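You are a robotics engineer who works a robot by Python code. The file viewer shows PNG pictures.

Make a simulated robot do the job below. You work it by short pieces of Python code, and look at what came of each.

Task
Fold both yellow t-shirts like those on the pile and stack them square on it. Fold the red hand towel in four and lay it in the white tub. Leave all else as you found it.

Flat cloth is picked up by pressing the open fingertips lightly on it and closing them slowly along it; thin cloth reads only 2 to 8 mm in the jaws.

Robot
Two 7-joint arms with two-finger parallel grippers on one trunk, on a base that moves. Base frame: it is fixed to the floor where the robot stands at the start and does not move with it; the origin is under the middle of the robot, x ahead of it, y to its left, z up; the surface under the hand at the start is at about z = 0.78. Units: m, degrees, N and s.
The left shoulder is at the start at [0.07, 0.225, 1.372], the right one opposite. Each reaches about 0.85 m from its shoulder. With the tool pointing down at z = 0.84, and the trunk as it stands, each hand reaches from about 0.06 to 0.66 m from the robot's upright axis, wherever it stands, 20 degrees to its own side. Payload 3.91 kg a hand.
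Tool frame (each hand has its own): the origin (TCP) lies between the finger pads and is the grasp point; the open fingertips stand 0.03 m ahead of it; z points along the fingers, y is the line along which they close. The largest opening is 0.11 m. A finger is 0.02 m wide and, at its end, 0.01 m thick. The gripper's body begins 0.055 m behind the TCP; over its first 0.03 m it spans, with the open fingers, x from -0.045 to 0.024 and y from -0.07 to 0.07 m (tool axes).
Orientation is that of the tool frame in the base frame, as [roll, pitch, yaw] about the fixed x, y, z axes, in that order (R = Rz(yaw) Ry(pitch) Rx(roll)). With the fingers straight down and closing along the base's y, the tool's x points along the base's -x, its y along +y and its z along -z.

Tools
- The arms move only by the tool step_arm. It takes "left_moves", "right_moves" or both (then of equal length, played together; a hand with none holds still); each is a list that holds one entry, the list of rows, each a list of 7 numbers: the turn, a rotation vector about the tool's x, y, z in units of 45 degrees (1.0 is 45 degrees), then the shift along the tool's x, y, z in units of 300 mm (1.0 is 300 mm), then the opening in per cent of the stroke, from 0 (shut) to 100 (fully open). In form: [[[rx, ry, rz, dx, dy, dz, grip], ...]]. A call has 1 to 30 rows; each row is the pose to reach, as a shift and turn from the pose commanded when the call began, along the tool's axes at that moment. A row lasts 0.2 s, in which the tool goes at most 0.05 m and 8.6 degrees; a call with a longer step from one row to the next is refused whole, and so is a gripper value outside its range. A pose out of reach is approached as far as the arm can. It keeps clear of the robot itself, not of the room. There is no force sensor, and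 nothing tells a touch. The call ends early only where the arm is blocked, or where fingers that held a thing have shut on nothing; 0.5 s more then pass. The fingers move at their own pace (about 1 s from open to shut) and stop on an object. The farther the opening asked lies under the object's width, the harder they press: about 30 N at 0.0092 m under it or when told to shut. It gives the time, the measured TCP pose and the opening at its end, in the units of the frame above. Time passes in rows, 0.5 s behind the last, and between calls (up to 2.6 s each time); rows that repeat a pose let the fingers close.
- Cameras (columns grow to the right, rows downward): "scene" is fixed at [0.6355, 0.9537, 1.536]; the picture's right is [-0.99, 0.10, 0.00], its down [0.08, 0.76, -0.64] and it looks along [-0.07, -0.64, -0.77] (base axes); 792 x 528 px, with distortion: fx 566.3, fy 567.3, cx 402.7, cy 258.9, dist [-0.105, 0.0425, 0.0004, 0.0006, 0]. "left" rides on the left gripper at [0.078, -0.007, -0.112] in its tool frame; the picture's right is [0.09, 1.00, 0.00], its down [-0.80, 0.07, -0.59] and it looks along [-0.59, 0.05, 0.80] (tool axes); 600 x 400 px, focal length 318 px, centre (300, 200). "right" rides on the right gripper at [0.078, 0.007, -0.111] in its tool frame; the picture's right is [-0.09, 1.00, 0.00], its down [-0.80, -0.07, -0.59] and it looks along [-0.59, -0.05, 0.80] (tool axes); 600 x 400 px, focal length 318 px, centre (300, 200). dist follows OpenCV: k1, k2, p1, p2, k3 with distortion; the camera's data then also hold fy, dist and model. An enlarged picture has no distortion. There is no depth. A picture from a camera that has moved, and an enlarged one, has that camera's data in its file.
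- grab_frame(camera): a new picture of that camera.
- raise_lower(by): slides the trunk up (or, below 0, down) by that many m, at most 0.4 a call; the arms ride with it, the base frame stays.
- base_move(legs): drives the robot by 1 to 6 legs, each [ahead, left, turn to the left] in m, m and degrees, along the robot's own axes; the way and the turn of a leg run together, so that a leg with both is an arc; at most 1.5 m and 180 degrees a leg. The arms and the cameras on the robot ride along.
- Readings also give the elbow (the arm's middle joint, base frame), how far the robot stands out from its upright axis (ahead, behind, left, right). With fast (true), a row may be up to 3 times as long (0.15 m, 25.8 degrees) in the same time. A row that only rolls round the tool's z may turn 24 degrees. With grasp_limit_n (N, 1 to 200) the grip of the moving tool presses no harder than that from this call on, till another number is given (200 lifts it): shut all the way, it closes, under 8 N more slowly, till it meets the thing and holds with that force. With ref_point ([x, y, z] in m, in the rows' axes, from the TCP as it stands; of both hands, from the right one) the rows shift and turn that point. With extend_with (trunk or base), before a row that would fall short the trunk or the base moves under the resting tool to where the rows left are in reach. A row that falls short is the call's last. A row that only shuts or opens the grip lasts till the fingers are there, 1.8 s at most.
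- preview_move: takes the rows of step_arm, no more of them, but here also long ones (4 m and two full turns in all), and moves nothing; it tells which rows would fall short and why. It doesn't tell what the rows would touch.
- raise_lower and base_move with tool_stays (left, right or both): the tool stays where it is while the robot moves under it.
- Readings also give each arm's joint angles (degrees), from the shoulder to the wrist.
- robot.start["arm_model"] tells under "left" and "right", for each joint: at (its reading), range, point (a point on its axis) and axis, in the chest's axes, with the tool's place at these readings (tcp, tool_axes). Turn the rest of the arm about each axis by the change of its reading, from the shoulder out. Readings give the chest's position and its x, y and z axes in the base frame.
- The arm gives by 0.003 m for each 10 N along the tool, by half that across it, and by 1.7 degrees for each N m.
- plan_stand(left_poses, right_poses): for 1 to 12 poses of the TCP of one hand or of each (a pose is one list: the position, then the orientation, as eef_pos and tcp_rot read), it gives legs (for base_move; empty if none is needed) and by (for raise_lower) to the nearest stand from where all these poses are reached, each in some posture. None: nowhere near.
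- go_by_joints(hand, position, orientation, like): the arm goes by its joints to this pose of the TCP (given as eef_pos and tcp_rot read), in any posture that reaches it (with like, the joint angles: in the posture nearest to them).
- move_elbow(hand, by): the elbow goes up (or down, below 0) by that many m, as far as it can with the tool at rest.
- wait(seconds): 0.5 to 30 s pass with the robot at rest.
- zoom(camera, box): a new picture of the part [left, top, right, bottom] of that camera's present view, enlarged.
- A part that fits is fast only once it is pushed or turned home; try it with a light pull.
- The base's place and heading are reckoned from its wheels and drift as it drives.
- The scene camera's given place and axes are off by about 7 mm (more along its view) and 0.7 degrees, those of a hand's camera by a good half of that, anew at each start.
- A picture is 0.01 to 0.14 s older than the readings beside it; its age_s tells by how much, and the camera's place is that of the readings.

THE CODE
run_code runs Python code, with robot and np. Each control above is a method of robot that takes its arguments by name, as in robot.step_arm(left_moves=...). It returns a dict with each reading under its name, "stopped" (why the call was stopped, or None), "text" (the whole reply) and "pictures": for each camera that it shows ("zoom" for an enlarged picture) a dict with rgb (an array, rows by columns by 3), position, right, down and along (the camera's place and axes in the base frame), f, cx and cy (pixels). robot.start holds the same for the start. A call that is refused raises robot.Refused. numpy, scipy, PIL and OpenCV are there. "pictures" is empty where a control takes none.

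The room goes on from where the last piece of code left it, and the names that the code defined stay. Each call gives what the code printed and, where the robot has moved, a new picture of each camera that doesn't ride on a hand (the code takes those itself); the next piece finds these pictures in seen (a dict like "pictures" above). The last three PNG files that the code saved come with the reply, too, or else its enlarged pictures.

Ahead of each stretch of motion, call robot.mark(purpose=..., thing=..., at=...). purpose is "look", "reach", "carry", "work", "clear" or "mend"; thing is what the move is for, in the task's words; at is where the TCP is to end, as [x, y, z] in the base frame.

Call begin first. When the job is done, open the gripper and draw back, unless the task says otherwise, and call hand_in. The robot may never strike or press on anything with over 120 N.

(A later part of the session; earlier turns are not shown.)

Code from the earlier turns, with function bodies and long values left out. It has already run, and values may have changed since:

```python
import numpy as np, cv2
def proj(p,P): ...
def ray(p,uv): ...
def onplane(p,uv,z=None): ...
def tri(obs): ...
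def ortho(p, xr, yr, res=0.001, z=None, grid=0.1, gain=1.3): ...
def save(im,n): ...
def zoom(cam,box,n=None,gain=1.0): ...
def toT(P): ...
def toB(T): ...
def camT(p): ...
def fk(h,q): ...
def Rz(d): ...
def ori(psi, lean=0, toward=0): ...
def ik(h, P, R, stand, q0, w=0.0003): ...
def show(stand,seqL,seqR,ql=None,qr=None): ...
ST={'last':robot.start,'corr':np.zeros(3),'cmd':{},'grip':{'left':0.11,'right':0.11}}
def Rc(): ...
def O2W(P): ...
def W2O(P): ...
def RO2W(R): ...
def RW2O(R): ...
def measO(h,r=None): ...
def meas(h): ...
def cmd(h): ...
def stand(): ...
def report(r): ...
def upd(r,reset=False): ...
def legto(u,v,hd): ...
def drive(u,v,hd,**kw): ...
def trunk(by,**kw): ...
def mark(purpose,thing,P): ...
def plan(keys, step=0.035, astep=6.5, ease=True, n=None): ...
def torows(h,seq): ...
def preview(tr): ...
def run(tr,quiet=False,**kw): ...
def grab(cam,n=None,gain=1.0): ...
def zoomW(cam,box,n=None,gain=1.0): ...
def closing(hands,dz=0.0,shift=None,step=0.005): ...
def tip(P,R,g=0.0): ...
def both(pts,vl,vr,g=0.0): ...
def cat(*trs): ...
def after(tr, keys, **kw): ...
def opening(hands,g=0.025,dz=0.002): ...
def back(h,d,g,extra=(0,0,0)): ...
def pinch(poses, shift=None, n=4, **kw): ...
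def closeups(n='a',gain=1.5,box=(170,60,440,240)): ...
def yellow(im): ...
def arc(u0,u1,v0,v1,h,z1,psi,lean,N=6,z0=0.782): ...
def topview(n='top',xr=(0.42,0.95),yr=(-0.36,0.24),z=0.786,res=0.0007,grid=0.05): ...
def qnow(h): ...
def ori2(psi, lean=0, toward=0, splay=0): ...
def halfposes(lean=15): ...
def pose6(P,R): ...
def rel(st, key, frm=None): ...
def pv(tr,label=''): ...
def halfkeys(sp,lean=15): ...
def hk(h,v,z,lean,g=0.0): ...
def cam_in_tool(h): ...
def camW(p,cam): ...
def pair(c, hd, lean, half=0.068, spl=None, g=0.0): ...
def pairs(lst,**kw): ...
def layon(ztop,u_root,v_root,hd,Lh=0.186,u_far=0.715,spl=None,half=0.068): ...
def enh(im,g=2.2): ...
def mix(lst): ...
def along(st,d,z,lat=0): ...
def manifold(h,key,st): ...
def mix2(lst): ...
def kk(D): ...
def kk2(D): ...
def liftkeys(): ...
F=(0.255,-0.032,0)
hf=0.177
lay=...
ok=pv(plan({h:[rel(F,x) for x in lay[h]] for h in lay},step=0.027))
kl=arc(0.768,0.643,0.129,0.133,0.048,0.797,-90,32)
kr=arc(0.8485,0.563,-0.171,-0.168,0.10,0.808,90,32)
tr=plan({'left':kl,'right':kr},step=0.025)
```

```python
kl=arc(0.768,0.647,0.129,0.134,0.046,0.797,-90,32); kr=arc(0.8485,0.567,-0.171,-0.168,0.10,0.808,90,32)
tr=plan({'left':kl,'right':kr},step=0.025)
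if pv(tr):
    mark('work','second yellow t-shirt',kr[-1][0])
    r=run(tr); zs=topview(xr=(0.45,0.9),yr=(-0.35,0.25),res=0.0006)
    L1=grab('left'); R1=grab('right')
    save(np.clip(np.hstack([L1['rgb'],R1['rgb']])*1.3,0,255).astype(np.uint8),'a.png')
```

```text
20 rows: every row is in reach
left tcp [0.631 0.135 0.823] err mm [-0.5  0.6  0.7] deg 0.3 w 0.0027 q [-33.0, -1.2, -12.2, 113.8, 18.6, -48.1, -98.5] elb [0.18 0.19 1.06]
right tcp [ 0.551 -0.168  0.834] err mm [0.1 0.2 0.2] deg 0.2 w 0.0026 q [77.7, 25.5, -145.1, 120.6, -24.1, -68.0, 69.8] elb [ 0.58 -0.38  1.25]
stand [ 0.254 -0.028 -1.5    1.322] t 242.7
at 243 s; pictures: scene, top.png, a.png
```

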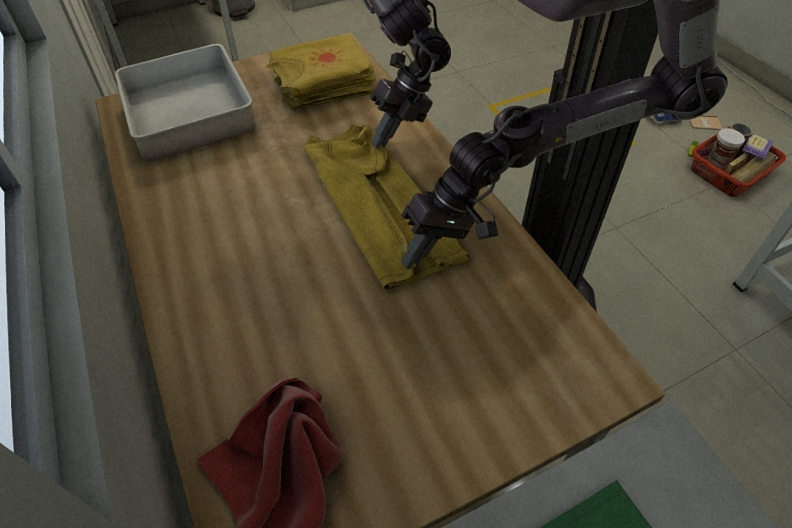

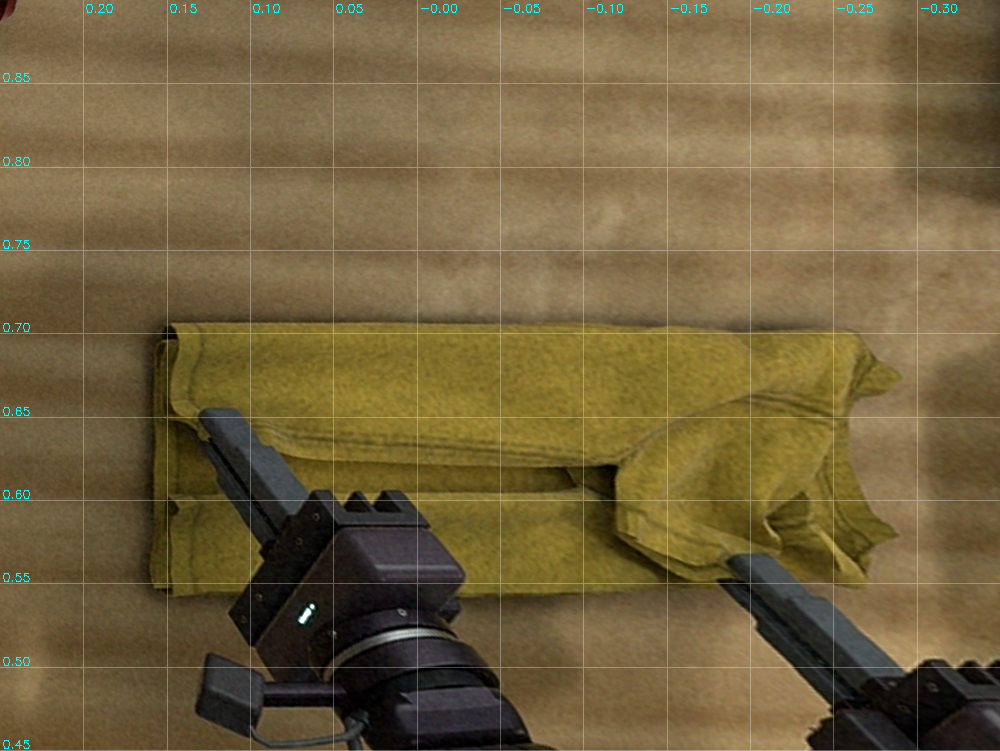

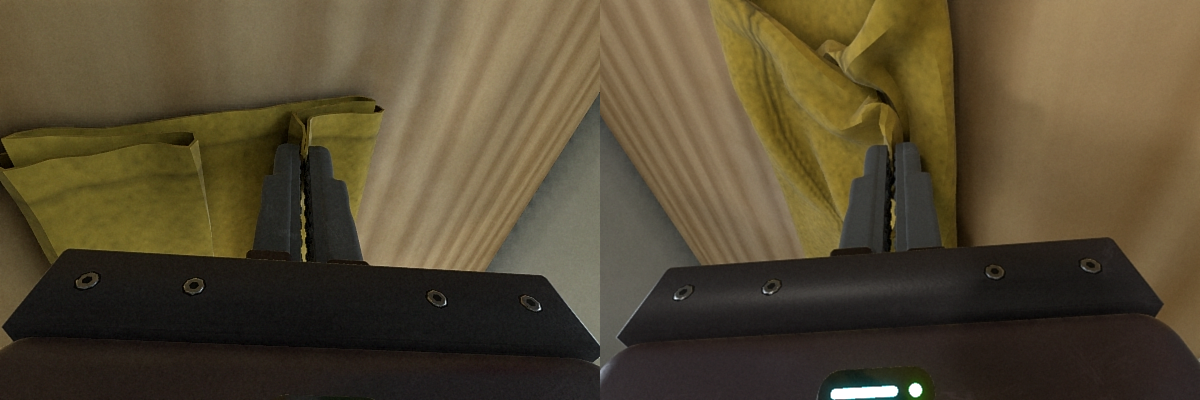

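```python
tr=plan({'left':[tip((0.657,0.134,0.812),ori(-90,30)),tip((0.661,0.134,0.797),ori(-90,32))],'right':[tip((0.580,-0.168,0.826),ori(90,30)),tip((0.586,-0.168,0.81),ori(90,32))]},n=6)
if pv(tr):
    mark('work','second yellow t-shirt',(0.57,-0.168,0.835))
    r=run(tr); zs=topview(xr=(0.45,0.8),yr=(-0.35,0.25),res=0.0006)
```

```text
6 rows: every row is in reach
left tcp [0.645 0.134 0.823] err mm [-0.4 -0.2  0.2] deg 0.2 w 0.0027 q [-30.6, -2.2, -11.4, 112.1, 18.2, -48.7, -99.0] elb [0.19 0.18 1.05]
right tcp [ 0.57  -0.168  0.835] err mm [-0.4  0.4 -0.4] deg 0.4 w 0.0026 q [78.2, 27.2, -143.0, 119.3, -25.1, -65.7, 67.9] elb [ 0.58 -0.39  1.25]
stand [ 0.254 -0.028 -1.5    1.322] t 244.2
at 245 s; pictures: scene, top.png
```

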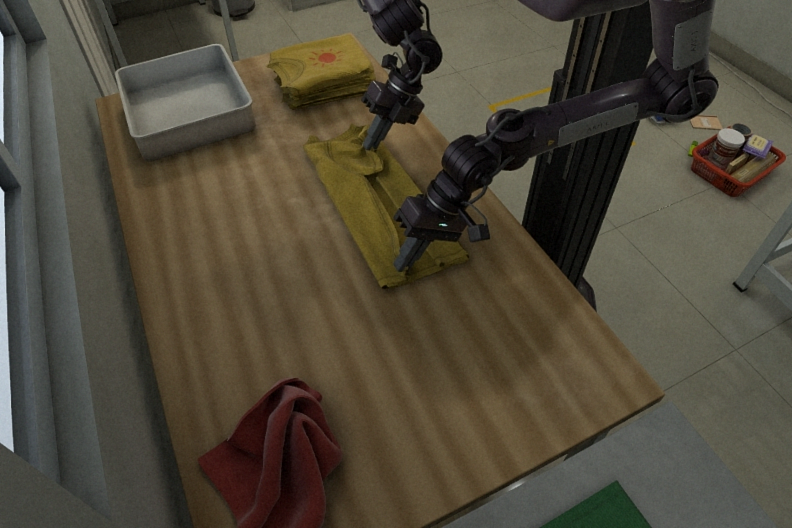

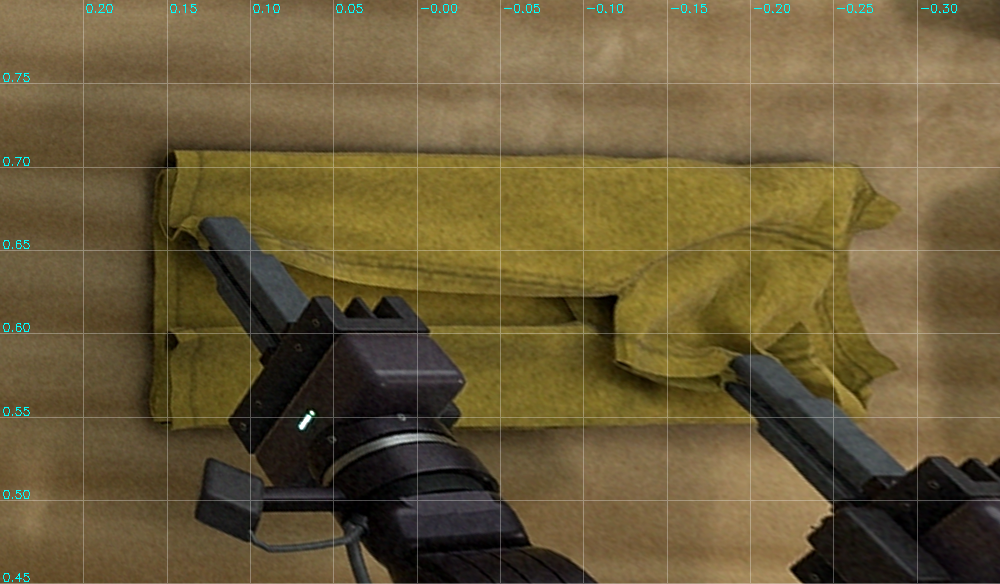

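```python
A=(0.27,-0.10,35); B=(0.27,-0.275,35); sp={'left':10,'right':5}; HU={'left':0.559,'right':0.687}; HP={'left':0,'right':180}
def hk(h,v,z,lean,g=0.0): return tip((HU[h],v,z),ori2(HP[h],lean,90,sp[h]),g)
def liftk(Bs): 
    return pairs([((0.625,-0.09,0.87),90,12),((0.635,-0.07,1.0),80,30),(along(Bs,0.56,1.075),Bs[2],38)],half=0.064)
lk=liftk(B)
full={h:[back(h,0.05,0.03),rel(A,hk(h,0.143,0.83,-6)),rel(A,hk(h,0.143,0.782,-6)),rel(A,hk(h,0.08,0.85,0)),rel(A,hk(h,0.005,0.918,6)),rel(B,hk(h,-0.21,0.87,12)),rel(B,hk(h,-0.243,0.815,15)),rel(B,hk(h,-0.26,0.86,15)),rel(B,hk(h,-0.08,0.84,-6)),rel(B,hk(h,-0.08,0.785,-9))]+[rel(B,x) for x in lk[h]] for h in HU}
ok=pv(full)
tr=after(opening(['left','right'],0.024,0.002),{h:[back(h,0.04,0.028,(-0.012,0,0)),rel(A,hk(h,0.143,0.84,-6,0.036))] for h in HU},astep=7.5)
ok2=pv(tr)
```

```text
13 rows: left hand would fall short: row 12, 13 (row 12: the arm would meet the robot's body; short by 0.048 m and 8.0 degrees; another posture of the arm reaches the last pose; with extend_with the robot looks for a place from which the rows are in reach)
 17 rows: every row is in reach
at 245 s; pictures: scene
```

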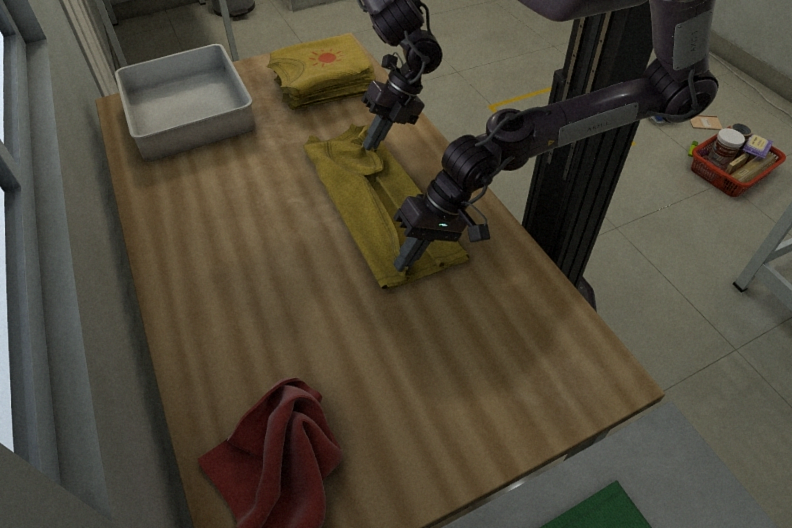

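```python
mark('reach','second yellow t-shirt, hem corners',(0.687,0.143,0.87))
r=run(tr,quiet=True); r=drive(*A)
zs=topview(xr=(0.45,0.8),yr=(-0.35,0.25),res=0.0006); L1=grab('left',None); R1=grab('right',None)
save(np.clip(np.hstack([L1['rgb'],R1['rgb']])*1.3,0,255).astype(np.uint8),'a.png')
save(np.hstack([ortho(x,(0.5,0.76),(-0.04,0.22),0.0005,z=0.788,grid=0.02) for x in (L1,R1)]),'b.png')
```

```text
left tcp [0.544 0.158 0.869] err mm [0. 0. 0.] deg 0.0 w 0.0347 q [-4.2, -1.7, -37.5, 103.3, 70.1, -91.5, -67.3] elb [0.2  0.1  1.02]
right tcp [0.681 0.163 0.87 ] err mm [0. 0. 0.] deg 0.0 w 0.0347 q [83.2, 4.3, -120.0, 65.7, -64.2, 11.5, 9.1] elb [ 0.7  -0.06  1.28]
stand [ 0.273 -0.101 37.     1.322] t 251.4
at 251 s; pictures: scene, top.png, a.png, b.png
```

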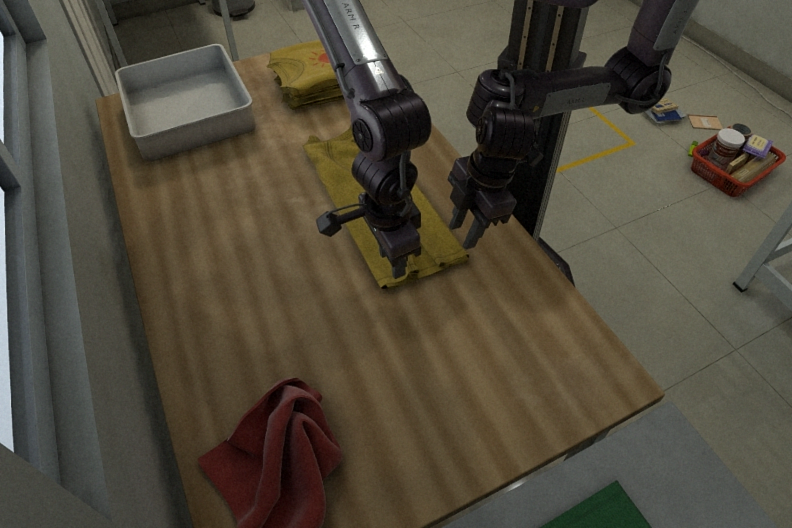

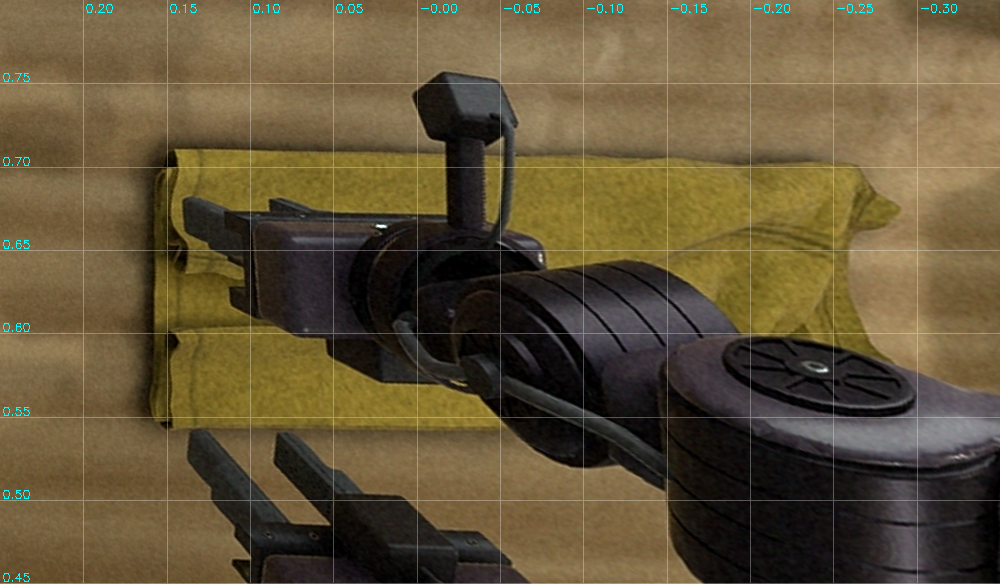

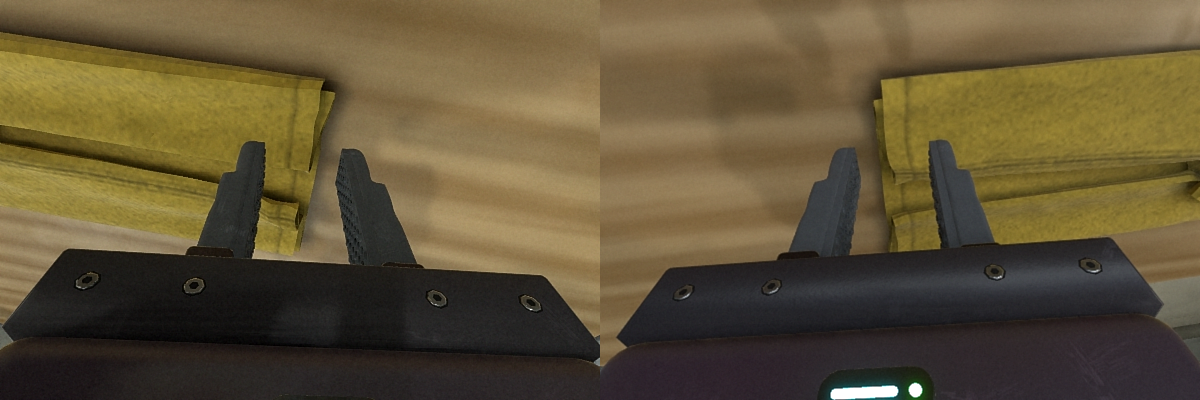

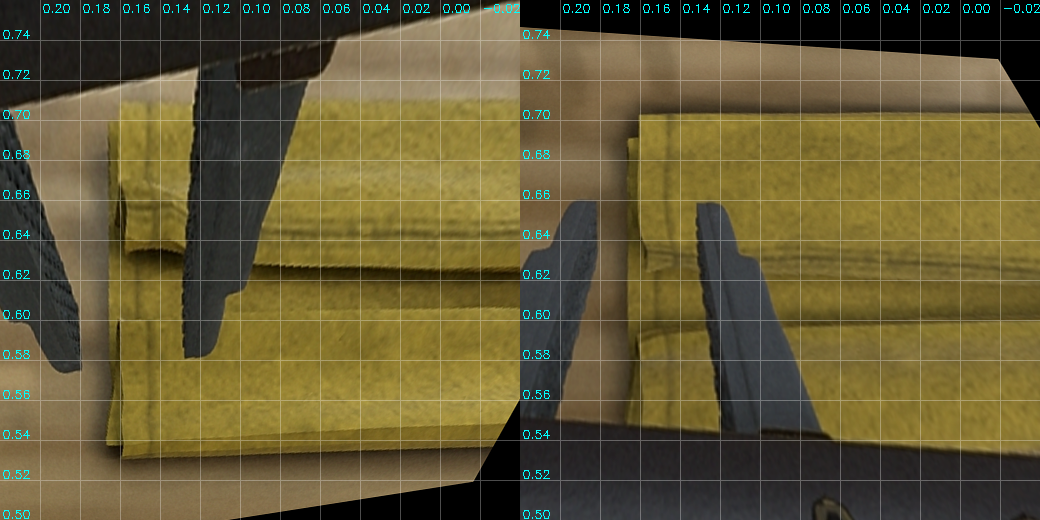

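```python
def recorr(ph,ps,dth=0.0):
    # the point now read as ph is truly ps; turn by dth
    c=ST['corr']; t=Rz(dth)@(np.array([c[0]-ph[0],c[1]-ph[1],0]))+np.array([ps[0],ps[1],0])
    ST['corr']=np.array([t[0],t[1],c[2]+dth]); print('corr',ST['corr'])
recorr((0.6175,0.166),(0.626,0.156),-1.3)
HU={'left':0.561,'right':0.690}
mark('reach','second yellow t-shirt, hem corners',(0.69,0.13,0.812))
tr=pinch({h:((HU[h],0.1405,0.7825+(0.0005 if h=='left' else 0)),ori2(HP[h],-5,90,sp[h]),0.037) for h in HU},shift={h:(0,-0.014,0.0008) for h in HU},n=5)
if pv(tr):
    r=run(tr); closeups()
```

```text
corr [ 0.019  0.007 -1.3  ]
 15 rows: every row is in reach
left tcp [0.556 0.129 0.815] err mm [0.  0.  1.3] deg 0.3 w 0.0036 q [-13.7, -7.3, -28.4, 98.9, 33.5, -79.1, -43.6] elb [0.18 0.05 1.03]
right tcp [0.692 0.129 0.814] err mm [-0.4  0.1  0.3] deg 0.3 w 0.0062 q [76.9, 5.8, -122.3, 62.7, -58.4, 8.3, 7.1] elb [ 0.71 -0.08  1.24]
stand [ 0.276 -0.103 35.7    1.322] t 255.9
at 256 s; pictures: scene, a.png
```

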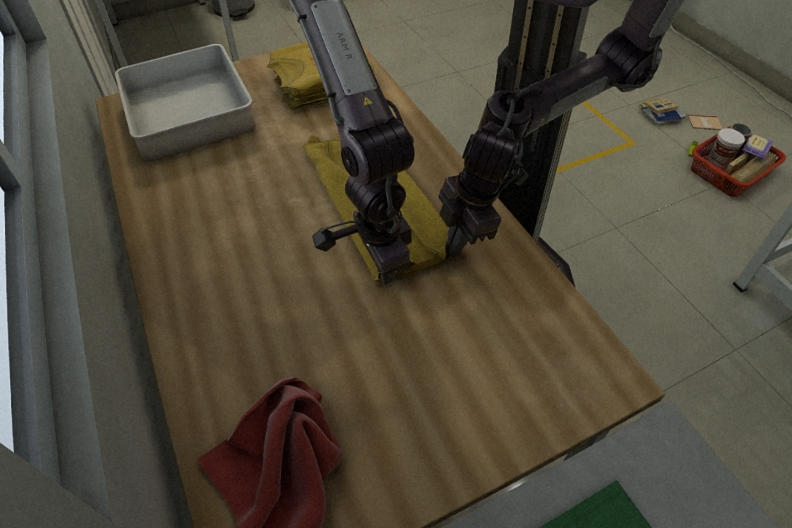

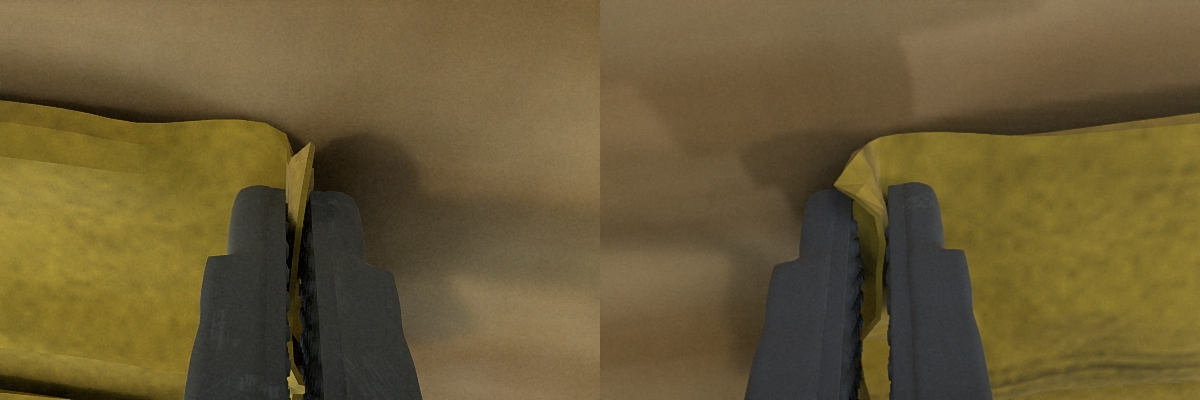

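```python
mark('work','second yellow t-shirt, fold in half',(0.689,-0.243,0.845))
HU={'left':0.560,'right':0.689}
tr=plan({h:[hk(h,0.083,0.845,0),hk(h,0.003,0.918,6)] for h in HU},step=0.03)
s=stand(); B=(s[0],s[1]-0.17,s[2])
if pv(after(tr,{h:[rel(B,hk(h,-0.204,0.868,12)),rel(B,hk(h,-0.236,0.817,15))] for h in HU})):
    r=run(tr,quiet=True)
    r=drive(*B)
    tr=plan({h:[hk(h,-0.204,0.868,12),hk(h,-0.236,0.817,15)] for h in HU},step=0.025)
    if pv(tr): r=run(tr)
    zs=topview(xr=(0.45,0.8),yr=(-0.35,0.15),res=0.0006); L1=grab('left',None); R1=grab('right',None)
    save(np.clip(np.hstack([L1['rgb'],R1['rgb']])*1.3,0,255).astype(np.uint8),'a.png')
    save(np.hstack([ortho(x,(0.5,0.76),(-0.32,-0.02),0.0005,z=0.79,grid=0.02) for x in (L1,R1)]),'b.png')
```

```text
15 rows: every row is in reach
left tcp [ 0.558 -0.177  0.948] err mm [0. 0. 0.] deg 0.0 w 0.0034 q [11.2, 7.6, -69.5, 113.3, 8.9, -105.4, 24.9] elb [0.24 0.   1.03]
right tcp [ 0.695 -0.177  0.948] err mm [0. 0. 0.] deg 0.0 w 0.0043 q [95.1, 47.1, -119.2, 114.4, -58.2, -3.1, 9.9] elb [ 0.76 -0.46  1.33]
stand [ 0.276 -0.277 35.7    1.322] t 261.1
 7 rows: every row is in reach
left tcp [ 0.555 -0.243  0.846] err mm [0.1 0.5 0.2] deg 0.1 w 0.0034 q [18.3, -0.2, -89.1, 90.1, 9.9, -96.3, 41.4] elb [ 0.29 -0.01  1.04]
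right tcp [ 0.692 -0.244  0.845] err mm [ 0.4  0.1 -0.5] deg 0.4 w 0.0042 q [78.3, 60.8, -124.2, 111.6, -35.3, -12.9, -14.3] elb [ 0.74 -0.53  1.28]
stand [ 0.276 -0.277 35.7    1.323] t 263.2
at 265 s; pictures: scene, top.png, a.png, b.png
```

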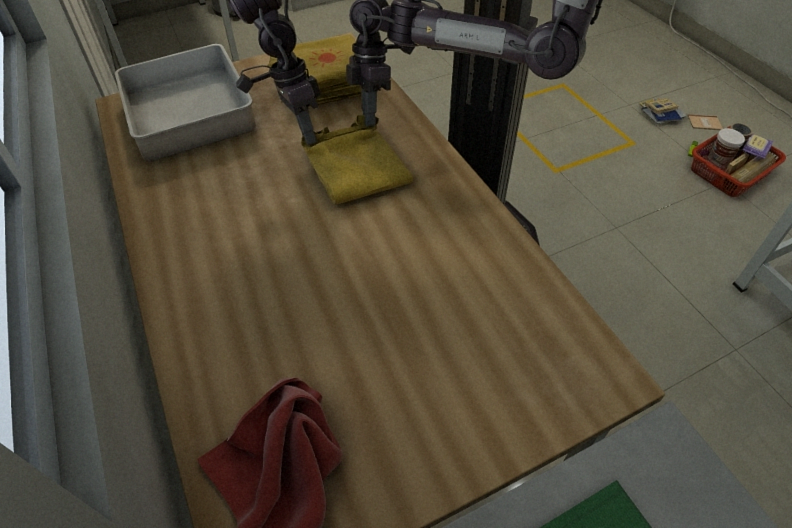

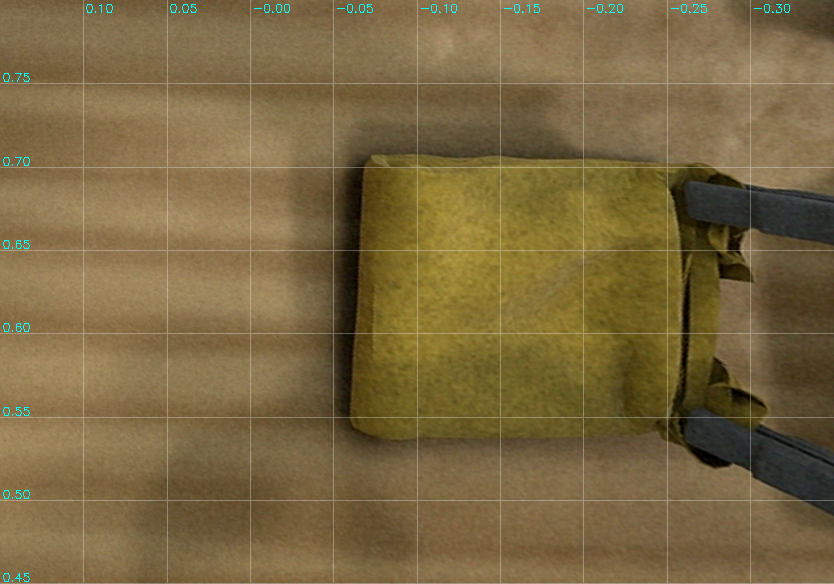

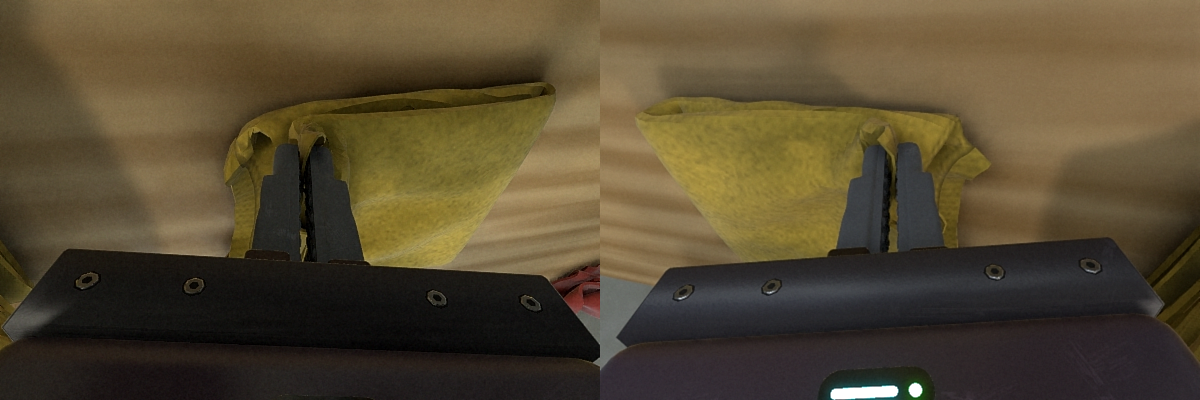

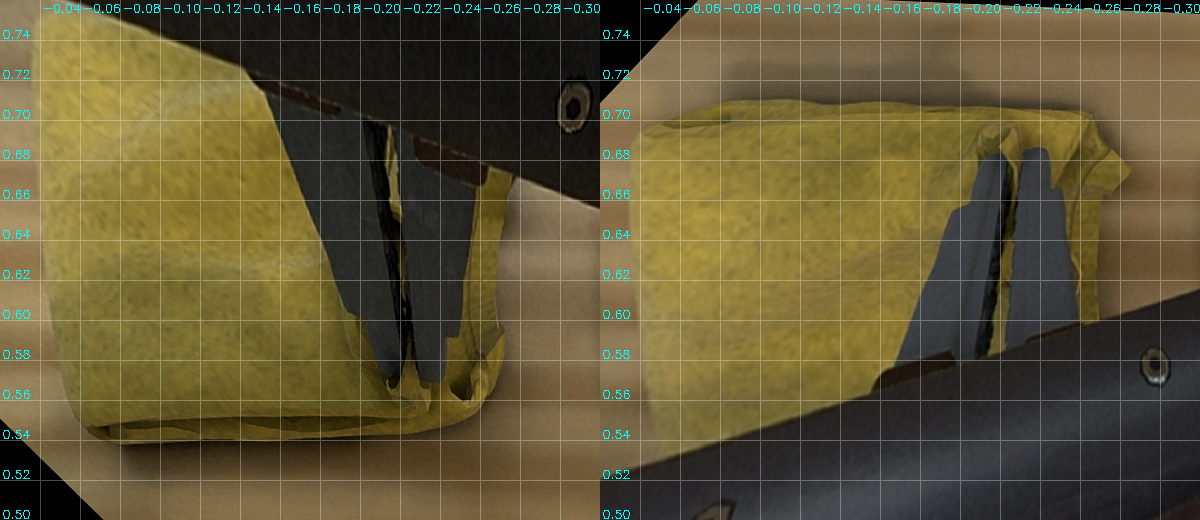

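```python
HU={'left':0.559,'right':0.690}
tr=after(opening(['left','right'],0.024,0.001),{h:[hk(h,-0.256,0.856,15,0.03),hk(h,-0.195,0.872,8,0.036),hk(h,-0.07,0.84,-6,0.04)] for h in HU},step=0.03)
if pv(tr):
    mark('reach','folded second yellow t-shirt',(0.69,-0.07,0.87))
    r=run(tr)
    zs=topview(xr=(0.45,0.8),yr=(-0.35,0.15),res=0.0006); L1=grab('left',None); R1=grab('right',None)
    save(np.clip(np.hstack([L1['rgb'],R1['rgb']])*1.3,0,255).astype(np.uint8),'a.png')
    save(np.hstack([ortho(x,(0.5,0.76),(-0.30,0.0),0.0005,z=0.795,grid=0.02) for x in (L1,R1)]),'b.png')
```

```text
14 rows: every row is in reach
left tcp [ 0.554 -0.066  0.869] err mm [ 0.4  0.6 -0.1] deg 0.1 w 0.0394 q [-14.0, 0.0, -30.2, 110.2, 1.2, -88.6, -7.2] elb [ 0.16 -0.09  1.03]
right tcp [ 0.693 -0.067  0.87 ] err mm [-0.  -0.   0.2] deg 0.2 w 0.0392 q [81.5, 13.8, -115.1, 76.1, -66.9, 3.9, 9.4] elb [ 0.73 -0.29  1.27]
stand [ 0.276 -0.277 35.7    1.322] t 273.2
at 273 s; pictures: scene, top.png, a.png, b.png
```

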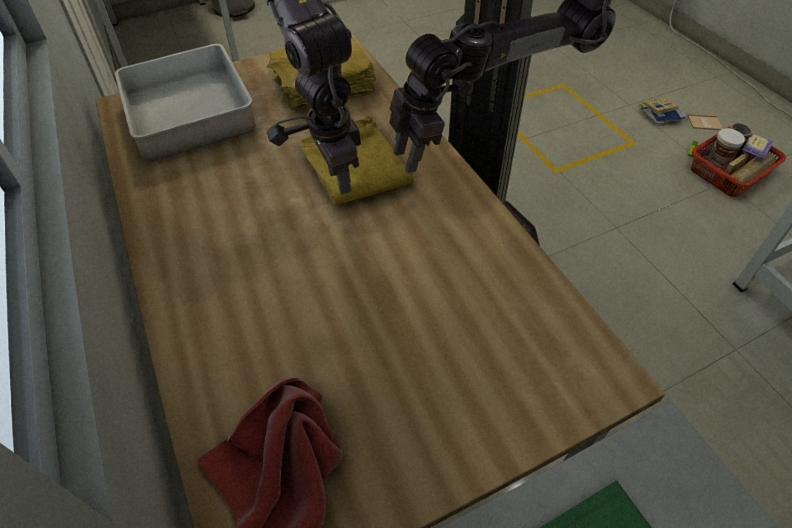

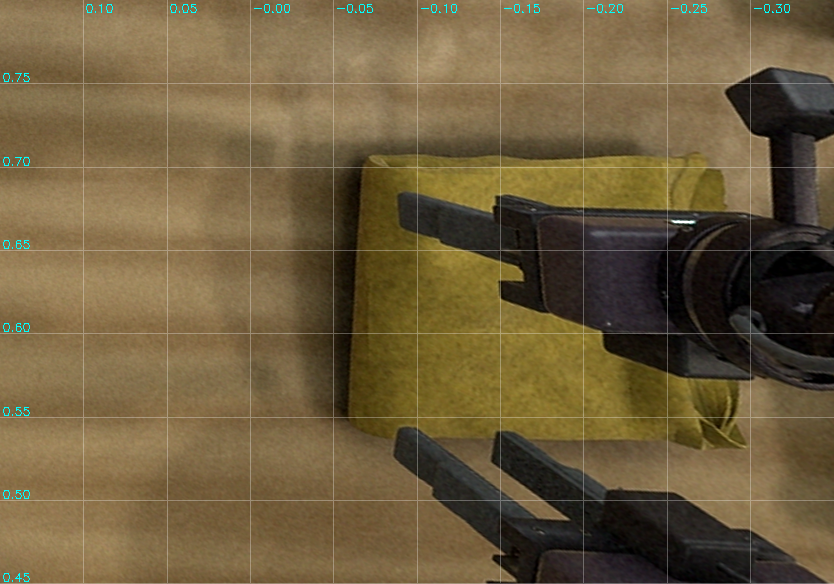

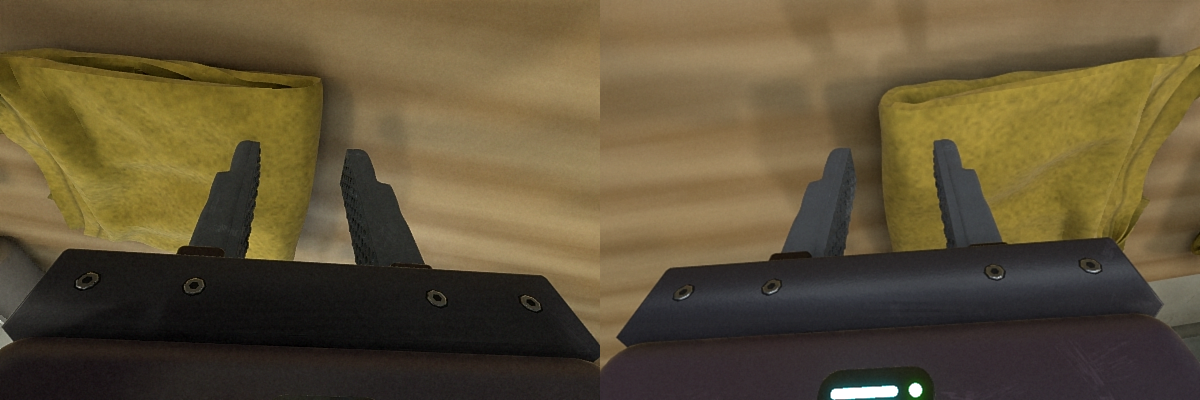

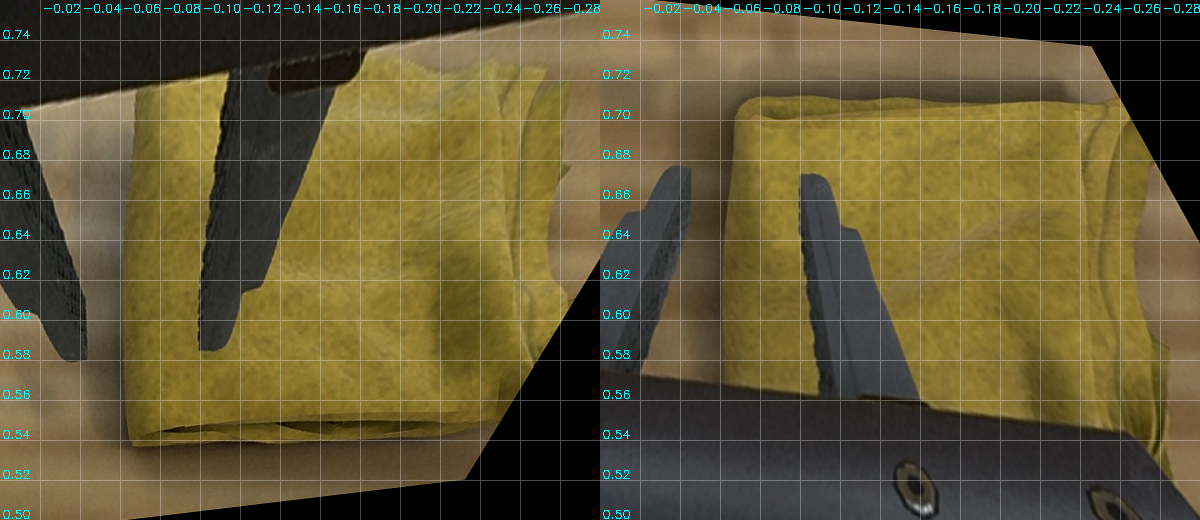

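```python
HU={'left':0.5595,'right':0.6895}; FV={'left':-0.079,'right':-0.0835}
tr=pinch({h:((HU[h],FV[h],0.7855),ori2(HP[h],-9,90,sp[h]),0.04) for h in HU},shift={h:(0,-0.013,0.002) for h in HU},n=5)
if pv(tr):
    r=run(tr); closeups()
B=stand()[:3]; hf=0.065
cands={
'a':[((0.63,-0.10,0.87),88,15,hf,10,5),((0.65,-0.06,1.0),75,32,hf,8,5),(along(B,0.56,1.075),B[2],40,hf,6,5)],
'b':[((0.64,-0.08,0.86),82,20,hf,10,5),((0.68,-0.02,0.99),62,38,hf,6,5),(along(B,0.57,1.075),B[2],42,hf,5,5)],
'c':[((0.64,-0.07,0.85),78,22,hf,10,5),((0.69,0.01,0.97),52,40,hf,5,5),(along(B,0.57,1.075),B[2],45,hf,5,5)],
}
for n_,c in cands.items(): pv(plan(mix2(c),step=0.025,astep=5),n_)
```

```text
16 rows: every row is in reach
left tcp [ 0.555 -0.086  0.819] err mm [0.8 1.5 1.6] deg 0.6 w 0.0074 q [-16.5, -3.7, -27.4, 102.0, -0.3, -80.0, -9.8] elb [ 0.16 -0.11  1.03]
right tcp [ 0.692 -0.09   0.818] err mm [-0.1  1.5  1. ] deg 0.3 w 0.0081 q [76.7, 11.4, -119.9, 69.8, -63.5, 4.4, 7.1] elb [ 0.72 -0.29  1.24]
stand [ 0.276 -0.277 35.7    1.322] t 277.0
a 23 rows: every row is in reach
b 23 rows: every row is in reach
c 24 rows: every row is in reach
at 278 s; pictures: scene, a.png
```

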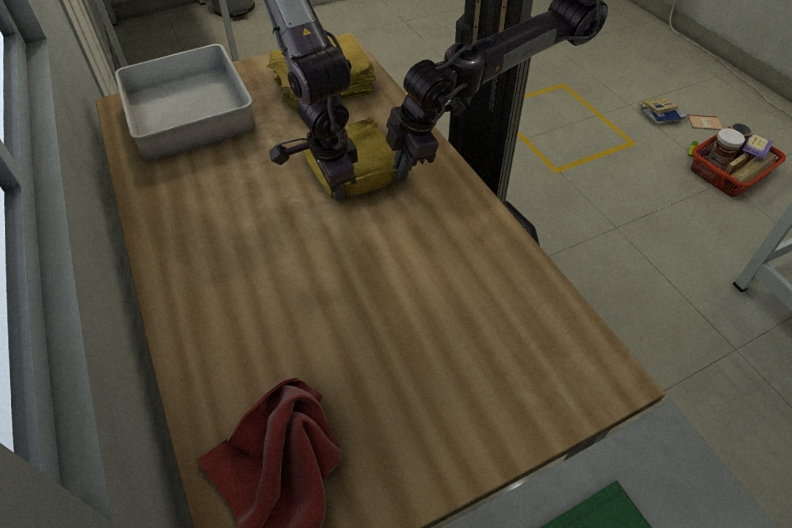

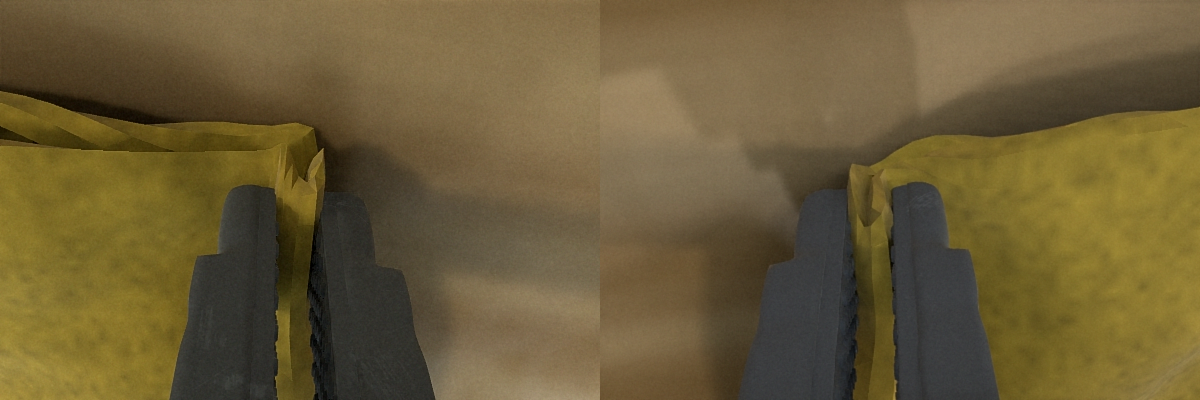

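```python
G=(0.125,-0.472,0); s6={'left':6,'right':5}
k1=mix2(cands['a']); k2=layon(0.838,0.496,-0.4725,-3.8,spl=s6,half=hf)
ok=pv(plan({h:k1[h]+[rel(G,x) for x in k2[h]] for h in k1},step=0.025,astep=5))
if ok:
    mark('carry','folded second yellow t-shirt',(0.66,-0.41,1.10))
    r=run(plan(k1,step=0.025,astep=5))
    zoomW('scene',[180,60,440,240],'b',1.7)
    r=drive(*G)
    L1=grab('left',None); R1=grab('right',None)
    save(np.clip(np.hstack([L1['rgb'],R1['rgb']])*1.3,0,255).astype(np.uint8),'a.png')
    zs=zoomW('scene',[230,0,390,107])
    save(np.hstack([ortho(x,(0.44,0.72),(-0.60,-0.35),0.0006,z=0.84,grid=0.02) for x in (L1,R1,zs)]),'c.png')
```

```text
40 rows: every row is in reach
left tcp [0.675 0.095 1.097] err mm [-0.2  0.7 -0.4] deg 0.2 w 0.007 q [119.5, 25.9, -125.2, 115.4, -50.0, -24.1, 82.3] elb [0.33 0.19 1.45]
right tcp [ 0.754 -0.015  1.098] err mm [ 0.1  0.8 -0.3] deg 0.2 w 0.0077 q [98.0, 33.4, -100.2, 112.7, -67.6, -34.0, 72.9] elb [ 0.76 -0.39  1.36]
stand [ 0.276 -0.277 35.7    1.322] t 285.7
left tcp [ 0.67  -0.415  1.098] err mm [0. 0. 0.] deg 0.0 w 0.0069 q [119.5, 25.9, -125.2, 115.3, -50.0, -24.1, 82.3] elb [ 0.45 -0.14  1.45]
right tcp [ 0.668 -0.551  1.098] err mm [0. 0. 0.] deg 0.0 w 0.0076 q [98.0, 33.4, -100.2, 112.7, -67.5, -34.0, 72.8] elb [ 0.45 -0.85  1.36]
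stand [ 0.126 -0.472 -1.     1.322] t 289.4
at 291 s; pictures: scene, b.png, a.png, c.png
```

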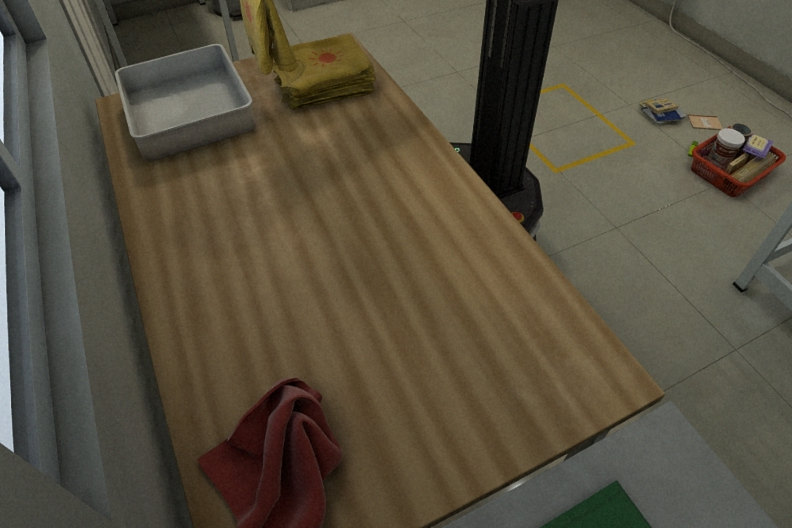

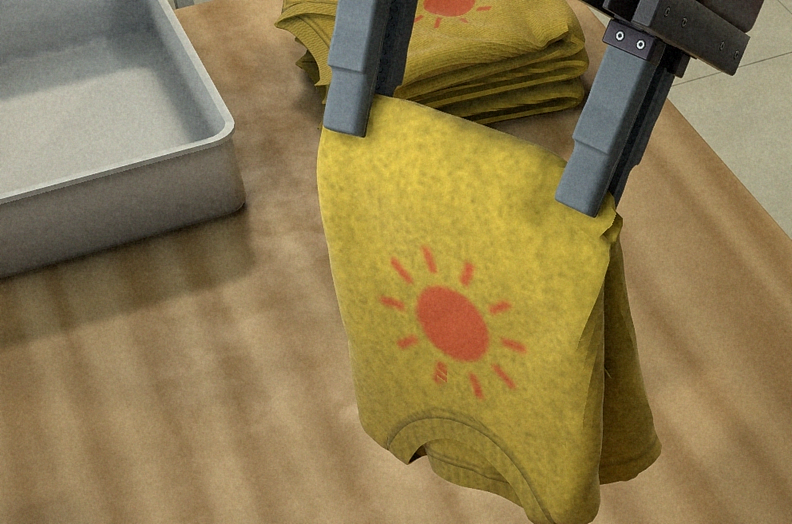

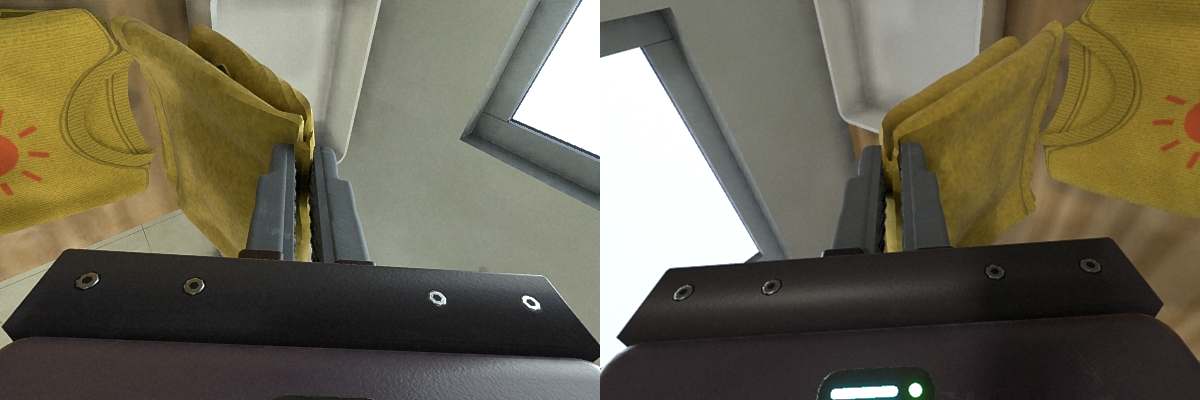

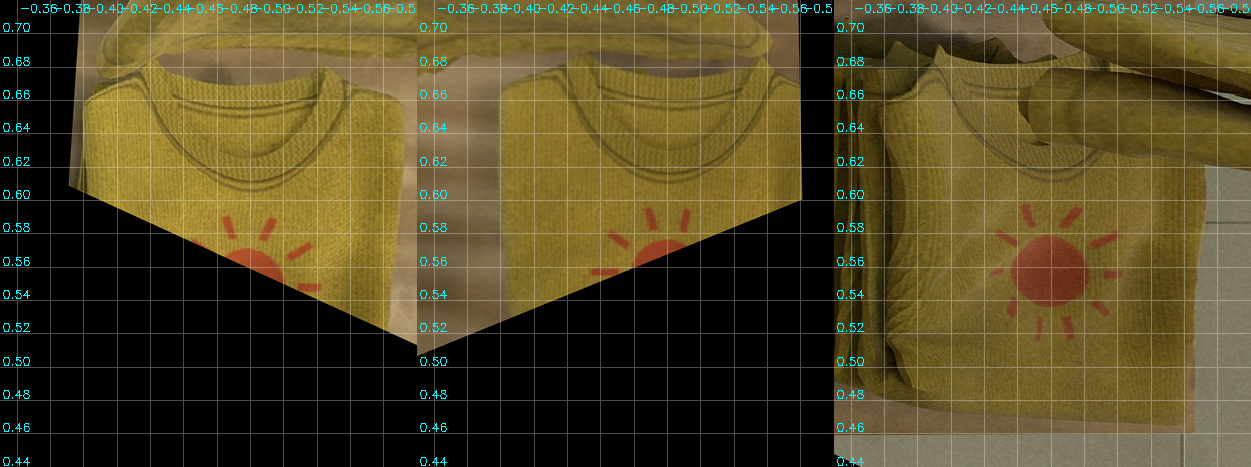

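```python
recorr((0.553,-0.499),(0.557,-0.477))
L1=grab('left'); R1=grab('right')
for h in ('left','right'): print(meas(h)[0]+0.03*meas(h)[1][:,2])
a=zoomW('left',[60,0,330,180]); b=zoomW('right',[280,0,550,230]); save(np.clip(np.hstack([a['rgb'],b['rgb']])*1.5,0,255).astype(np.uint8),'b.png')
print(tri([(L1,(113,20)),(R1,(434,210))]))
zs=zoomW('scene',[230,0,390,107],'a',1.8)
save(np.hstack([ortho(x,(0.44,0.72),(-0.60,-0.35),0.0006,z=0.84,grid=0.02) for x in (L1,R1)]),'c.png')
```

```text
corr [ 0.023  0.029 -1.3  ]
[ 0.693 -0.397  1.075]
[ 0.692 -0.527  1.075]
(array([ 0.666, -0.373,  0.899]), [0.0019181795301428542, 0.0019181795301428208])
at 297 s; pictures: b.png, a.png, c.png
```

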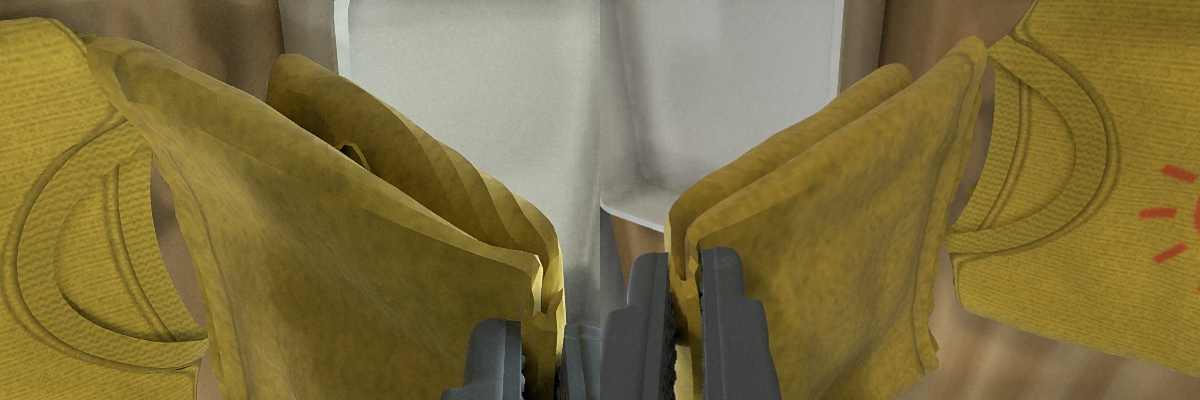

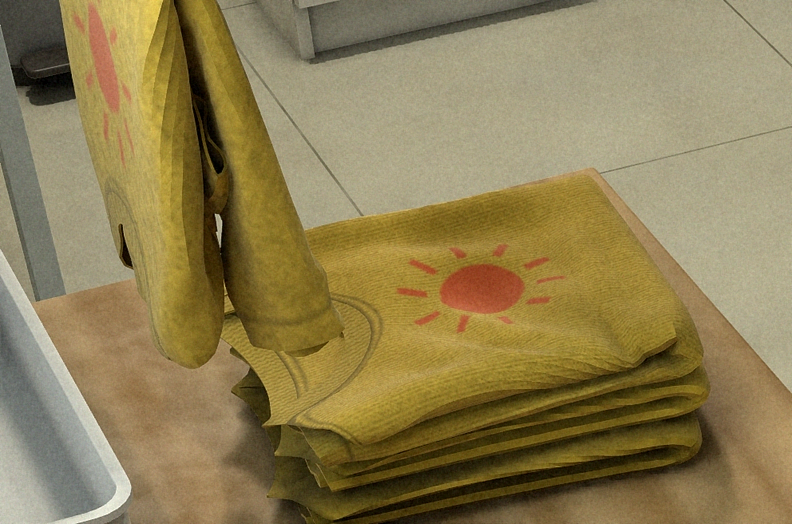

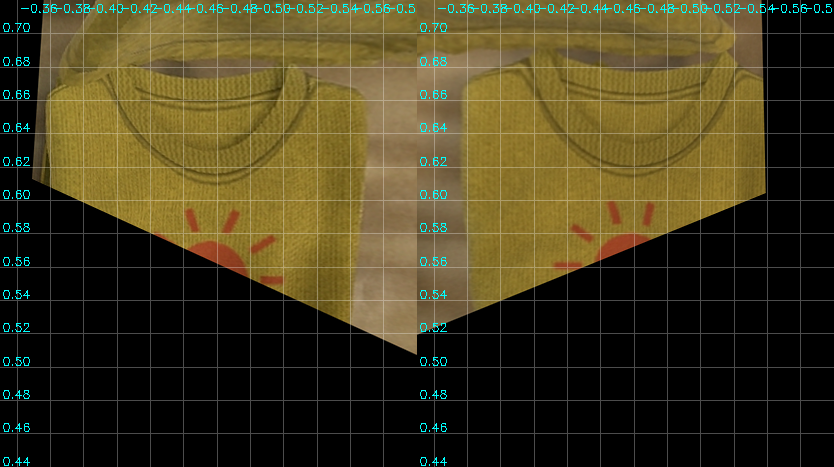

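```python
hd=-3.5; t_=np.tan(np.radians(hd)); c_=lambda u,z:(u,-0.472+(u-0.494)*t_,z)
k=pairs([(c_(0.716,1.034),hd,40),(c_(0.704,1.016),hd,39),(c_(0.65,1.008),hd,38),(c_(0.57,0.935),hd,36),(c_(0.495,0.865),hd,33)],spl=s6,half=hf)
tr=plan(k,step=0.02)
if pv(tr):
    mark('carry','folded second yellow t-shirt',k['left'][-1][0])
    r=run(tr)
    L1=grab('left',None); R1=grab('right',None)
    save(np.clip(np.hstack([L1['rgb'],R1['rgb']])*1.3,0,255).astype(np.uint8),'a.png')
    zs=zoomW('scene',[250,10,400,110],'b',1.8)
    save(np.hstack([ortho(x,(0.42,0.74),(-0.60,-0.35),0.0006,z=0.86,grid=0.04) for x in (L1,R1,zs)]),'c.png')
```

```text
22 rows: every row is in reach
left tcp [ 0.483 -0.402  0.89 ] err mm [ 0.3  0.6 -0.4] deg 0.1 w 0.007 q [83.3, 20.1, -131.6, 121.1, -43.4, -59.8, 82.9] elb [ 0.49 -0.14  1.28]
right tcp [ 0.475 -0.538  0.889] err mm [ 0.6  0.2 -0.6] deg 0.1 w 0.0076 q [74.3, 29.8, -123.2, 122.5, -48.7, -65.6, 79.7] elb [ 0.45 -0.82  1.24]
stand [ 0.13  -0.449 -1.     1.323] t 302.5
at 305 s; pictures: scene, a.png, b.png, c.png
```

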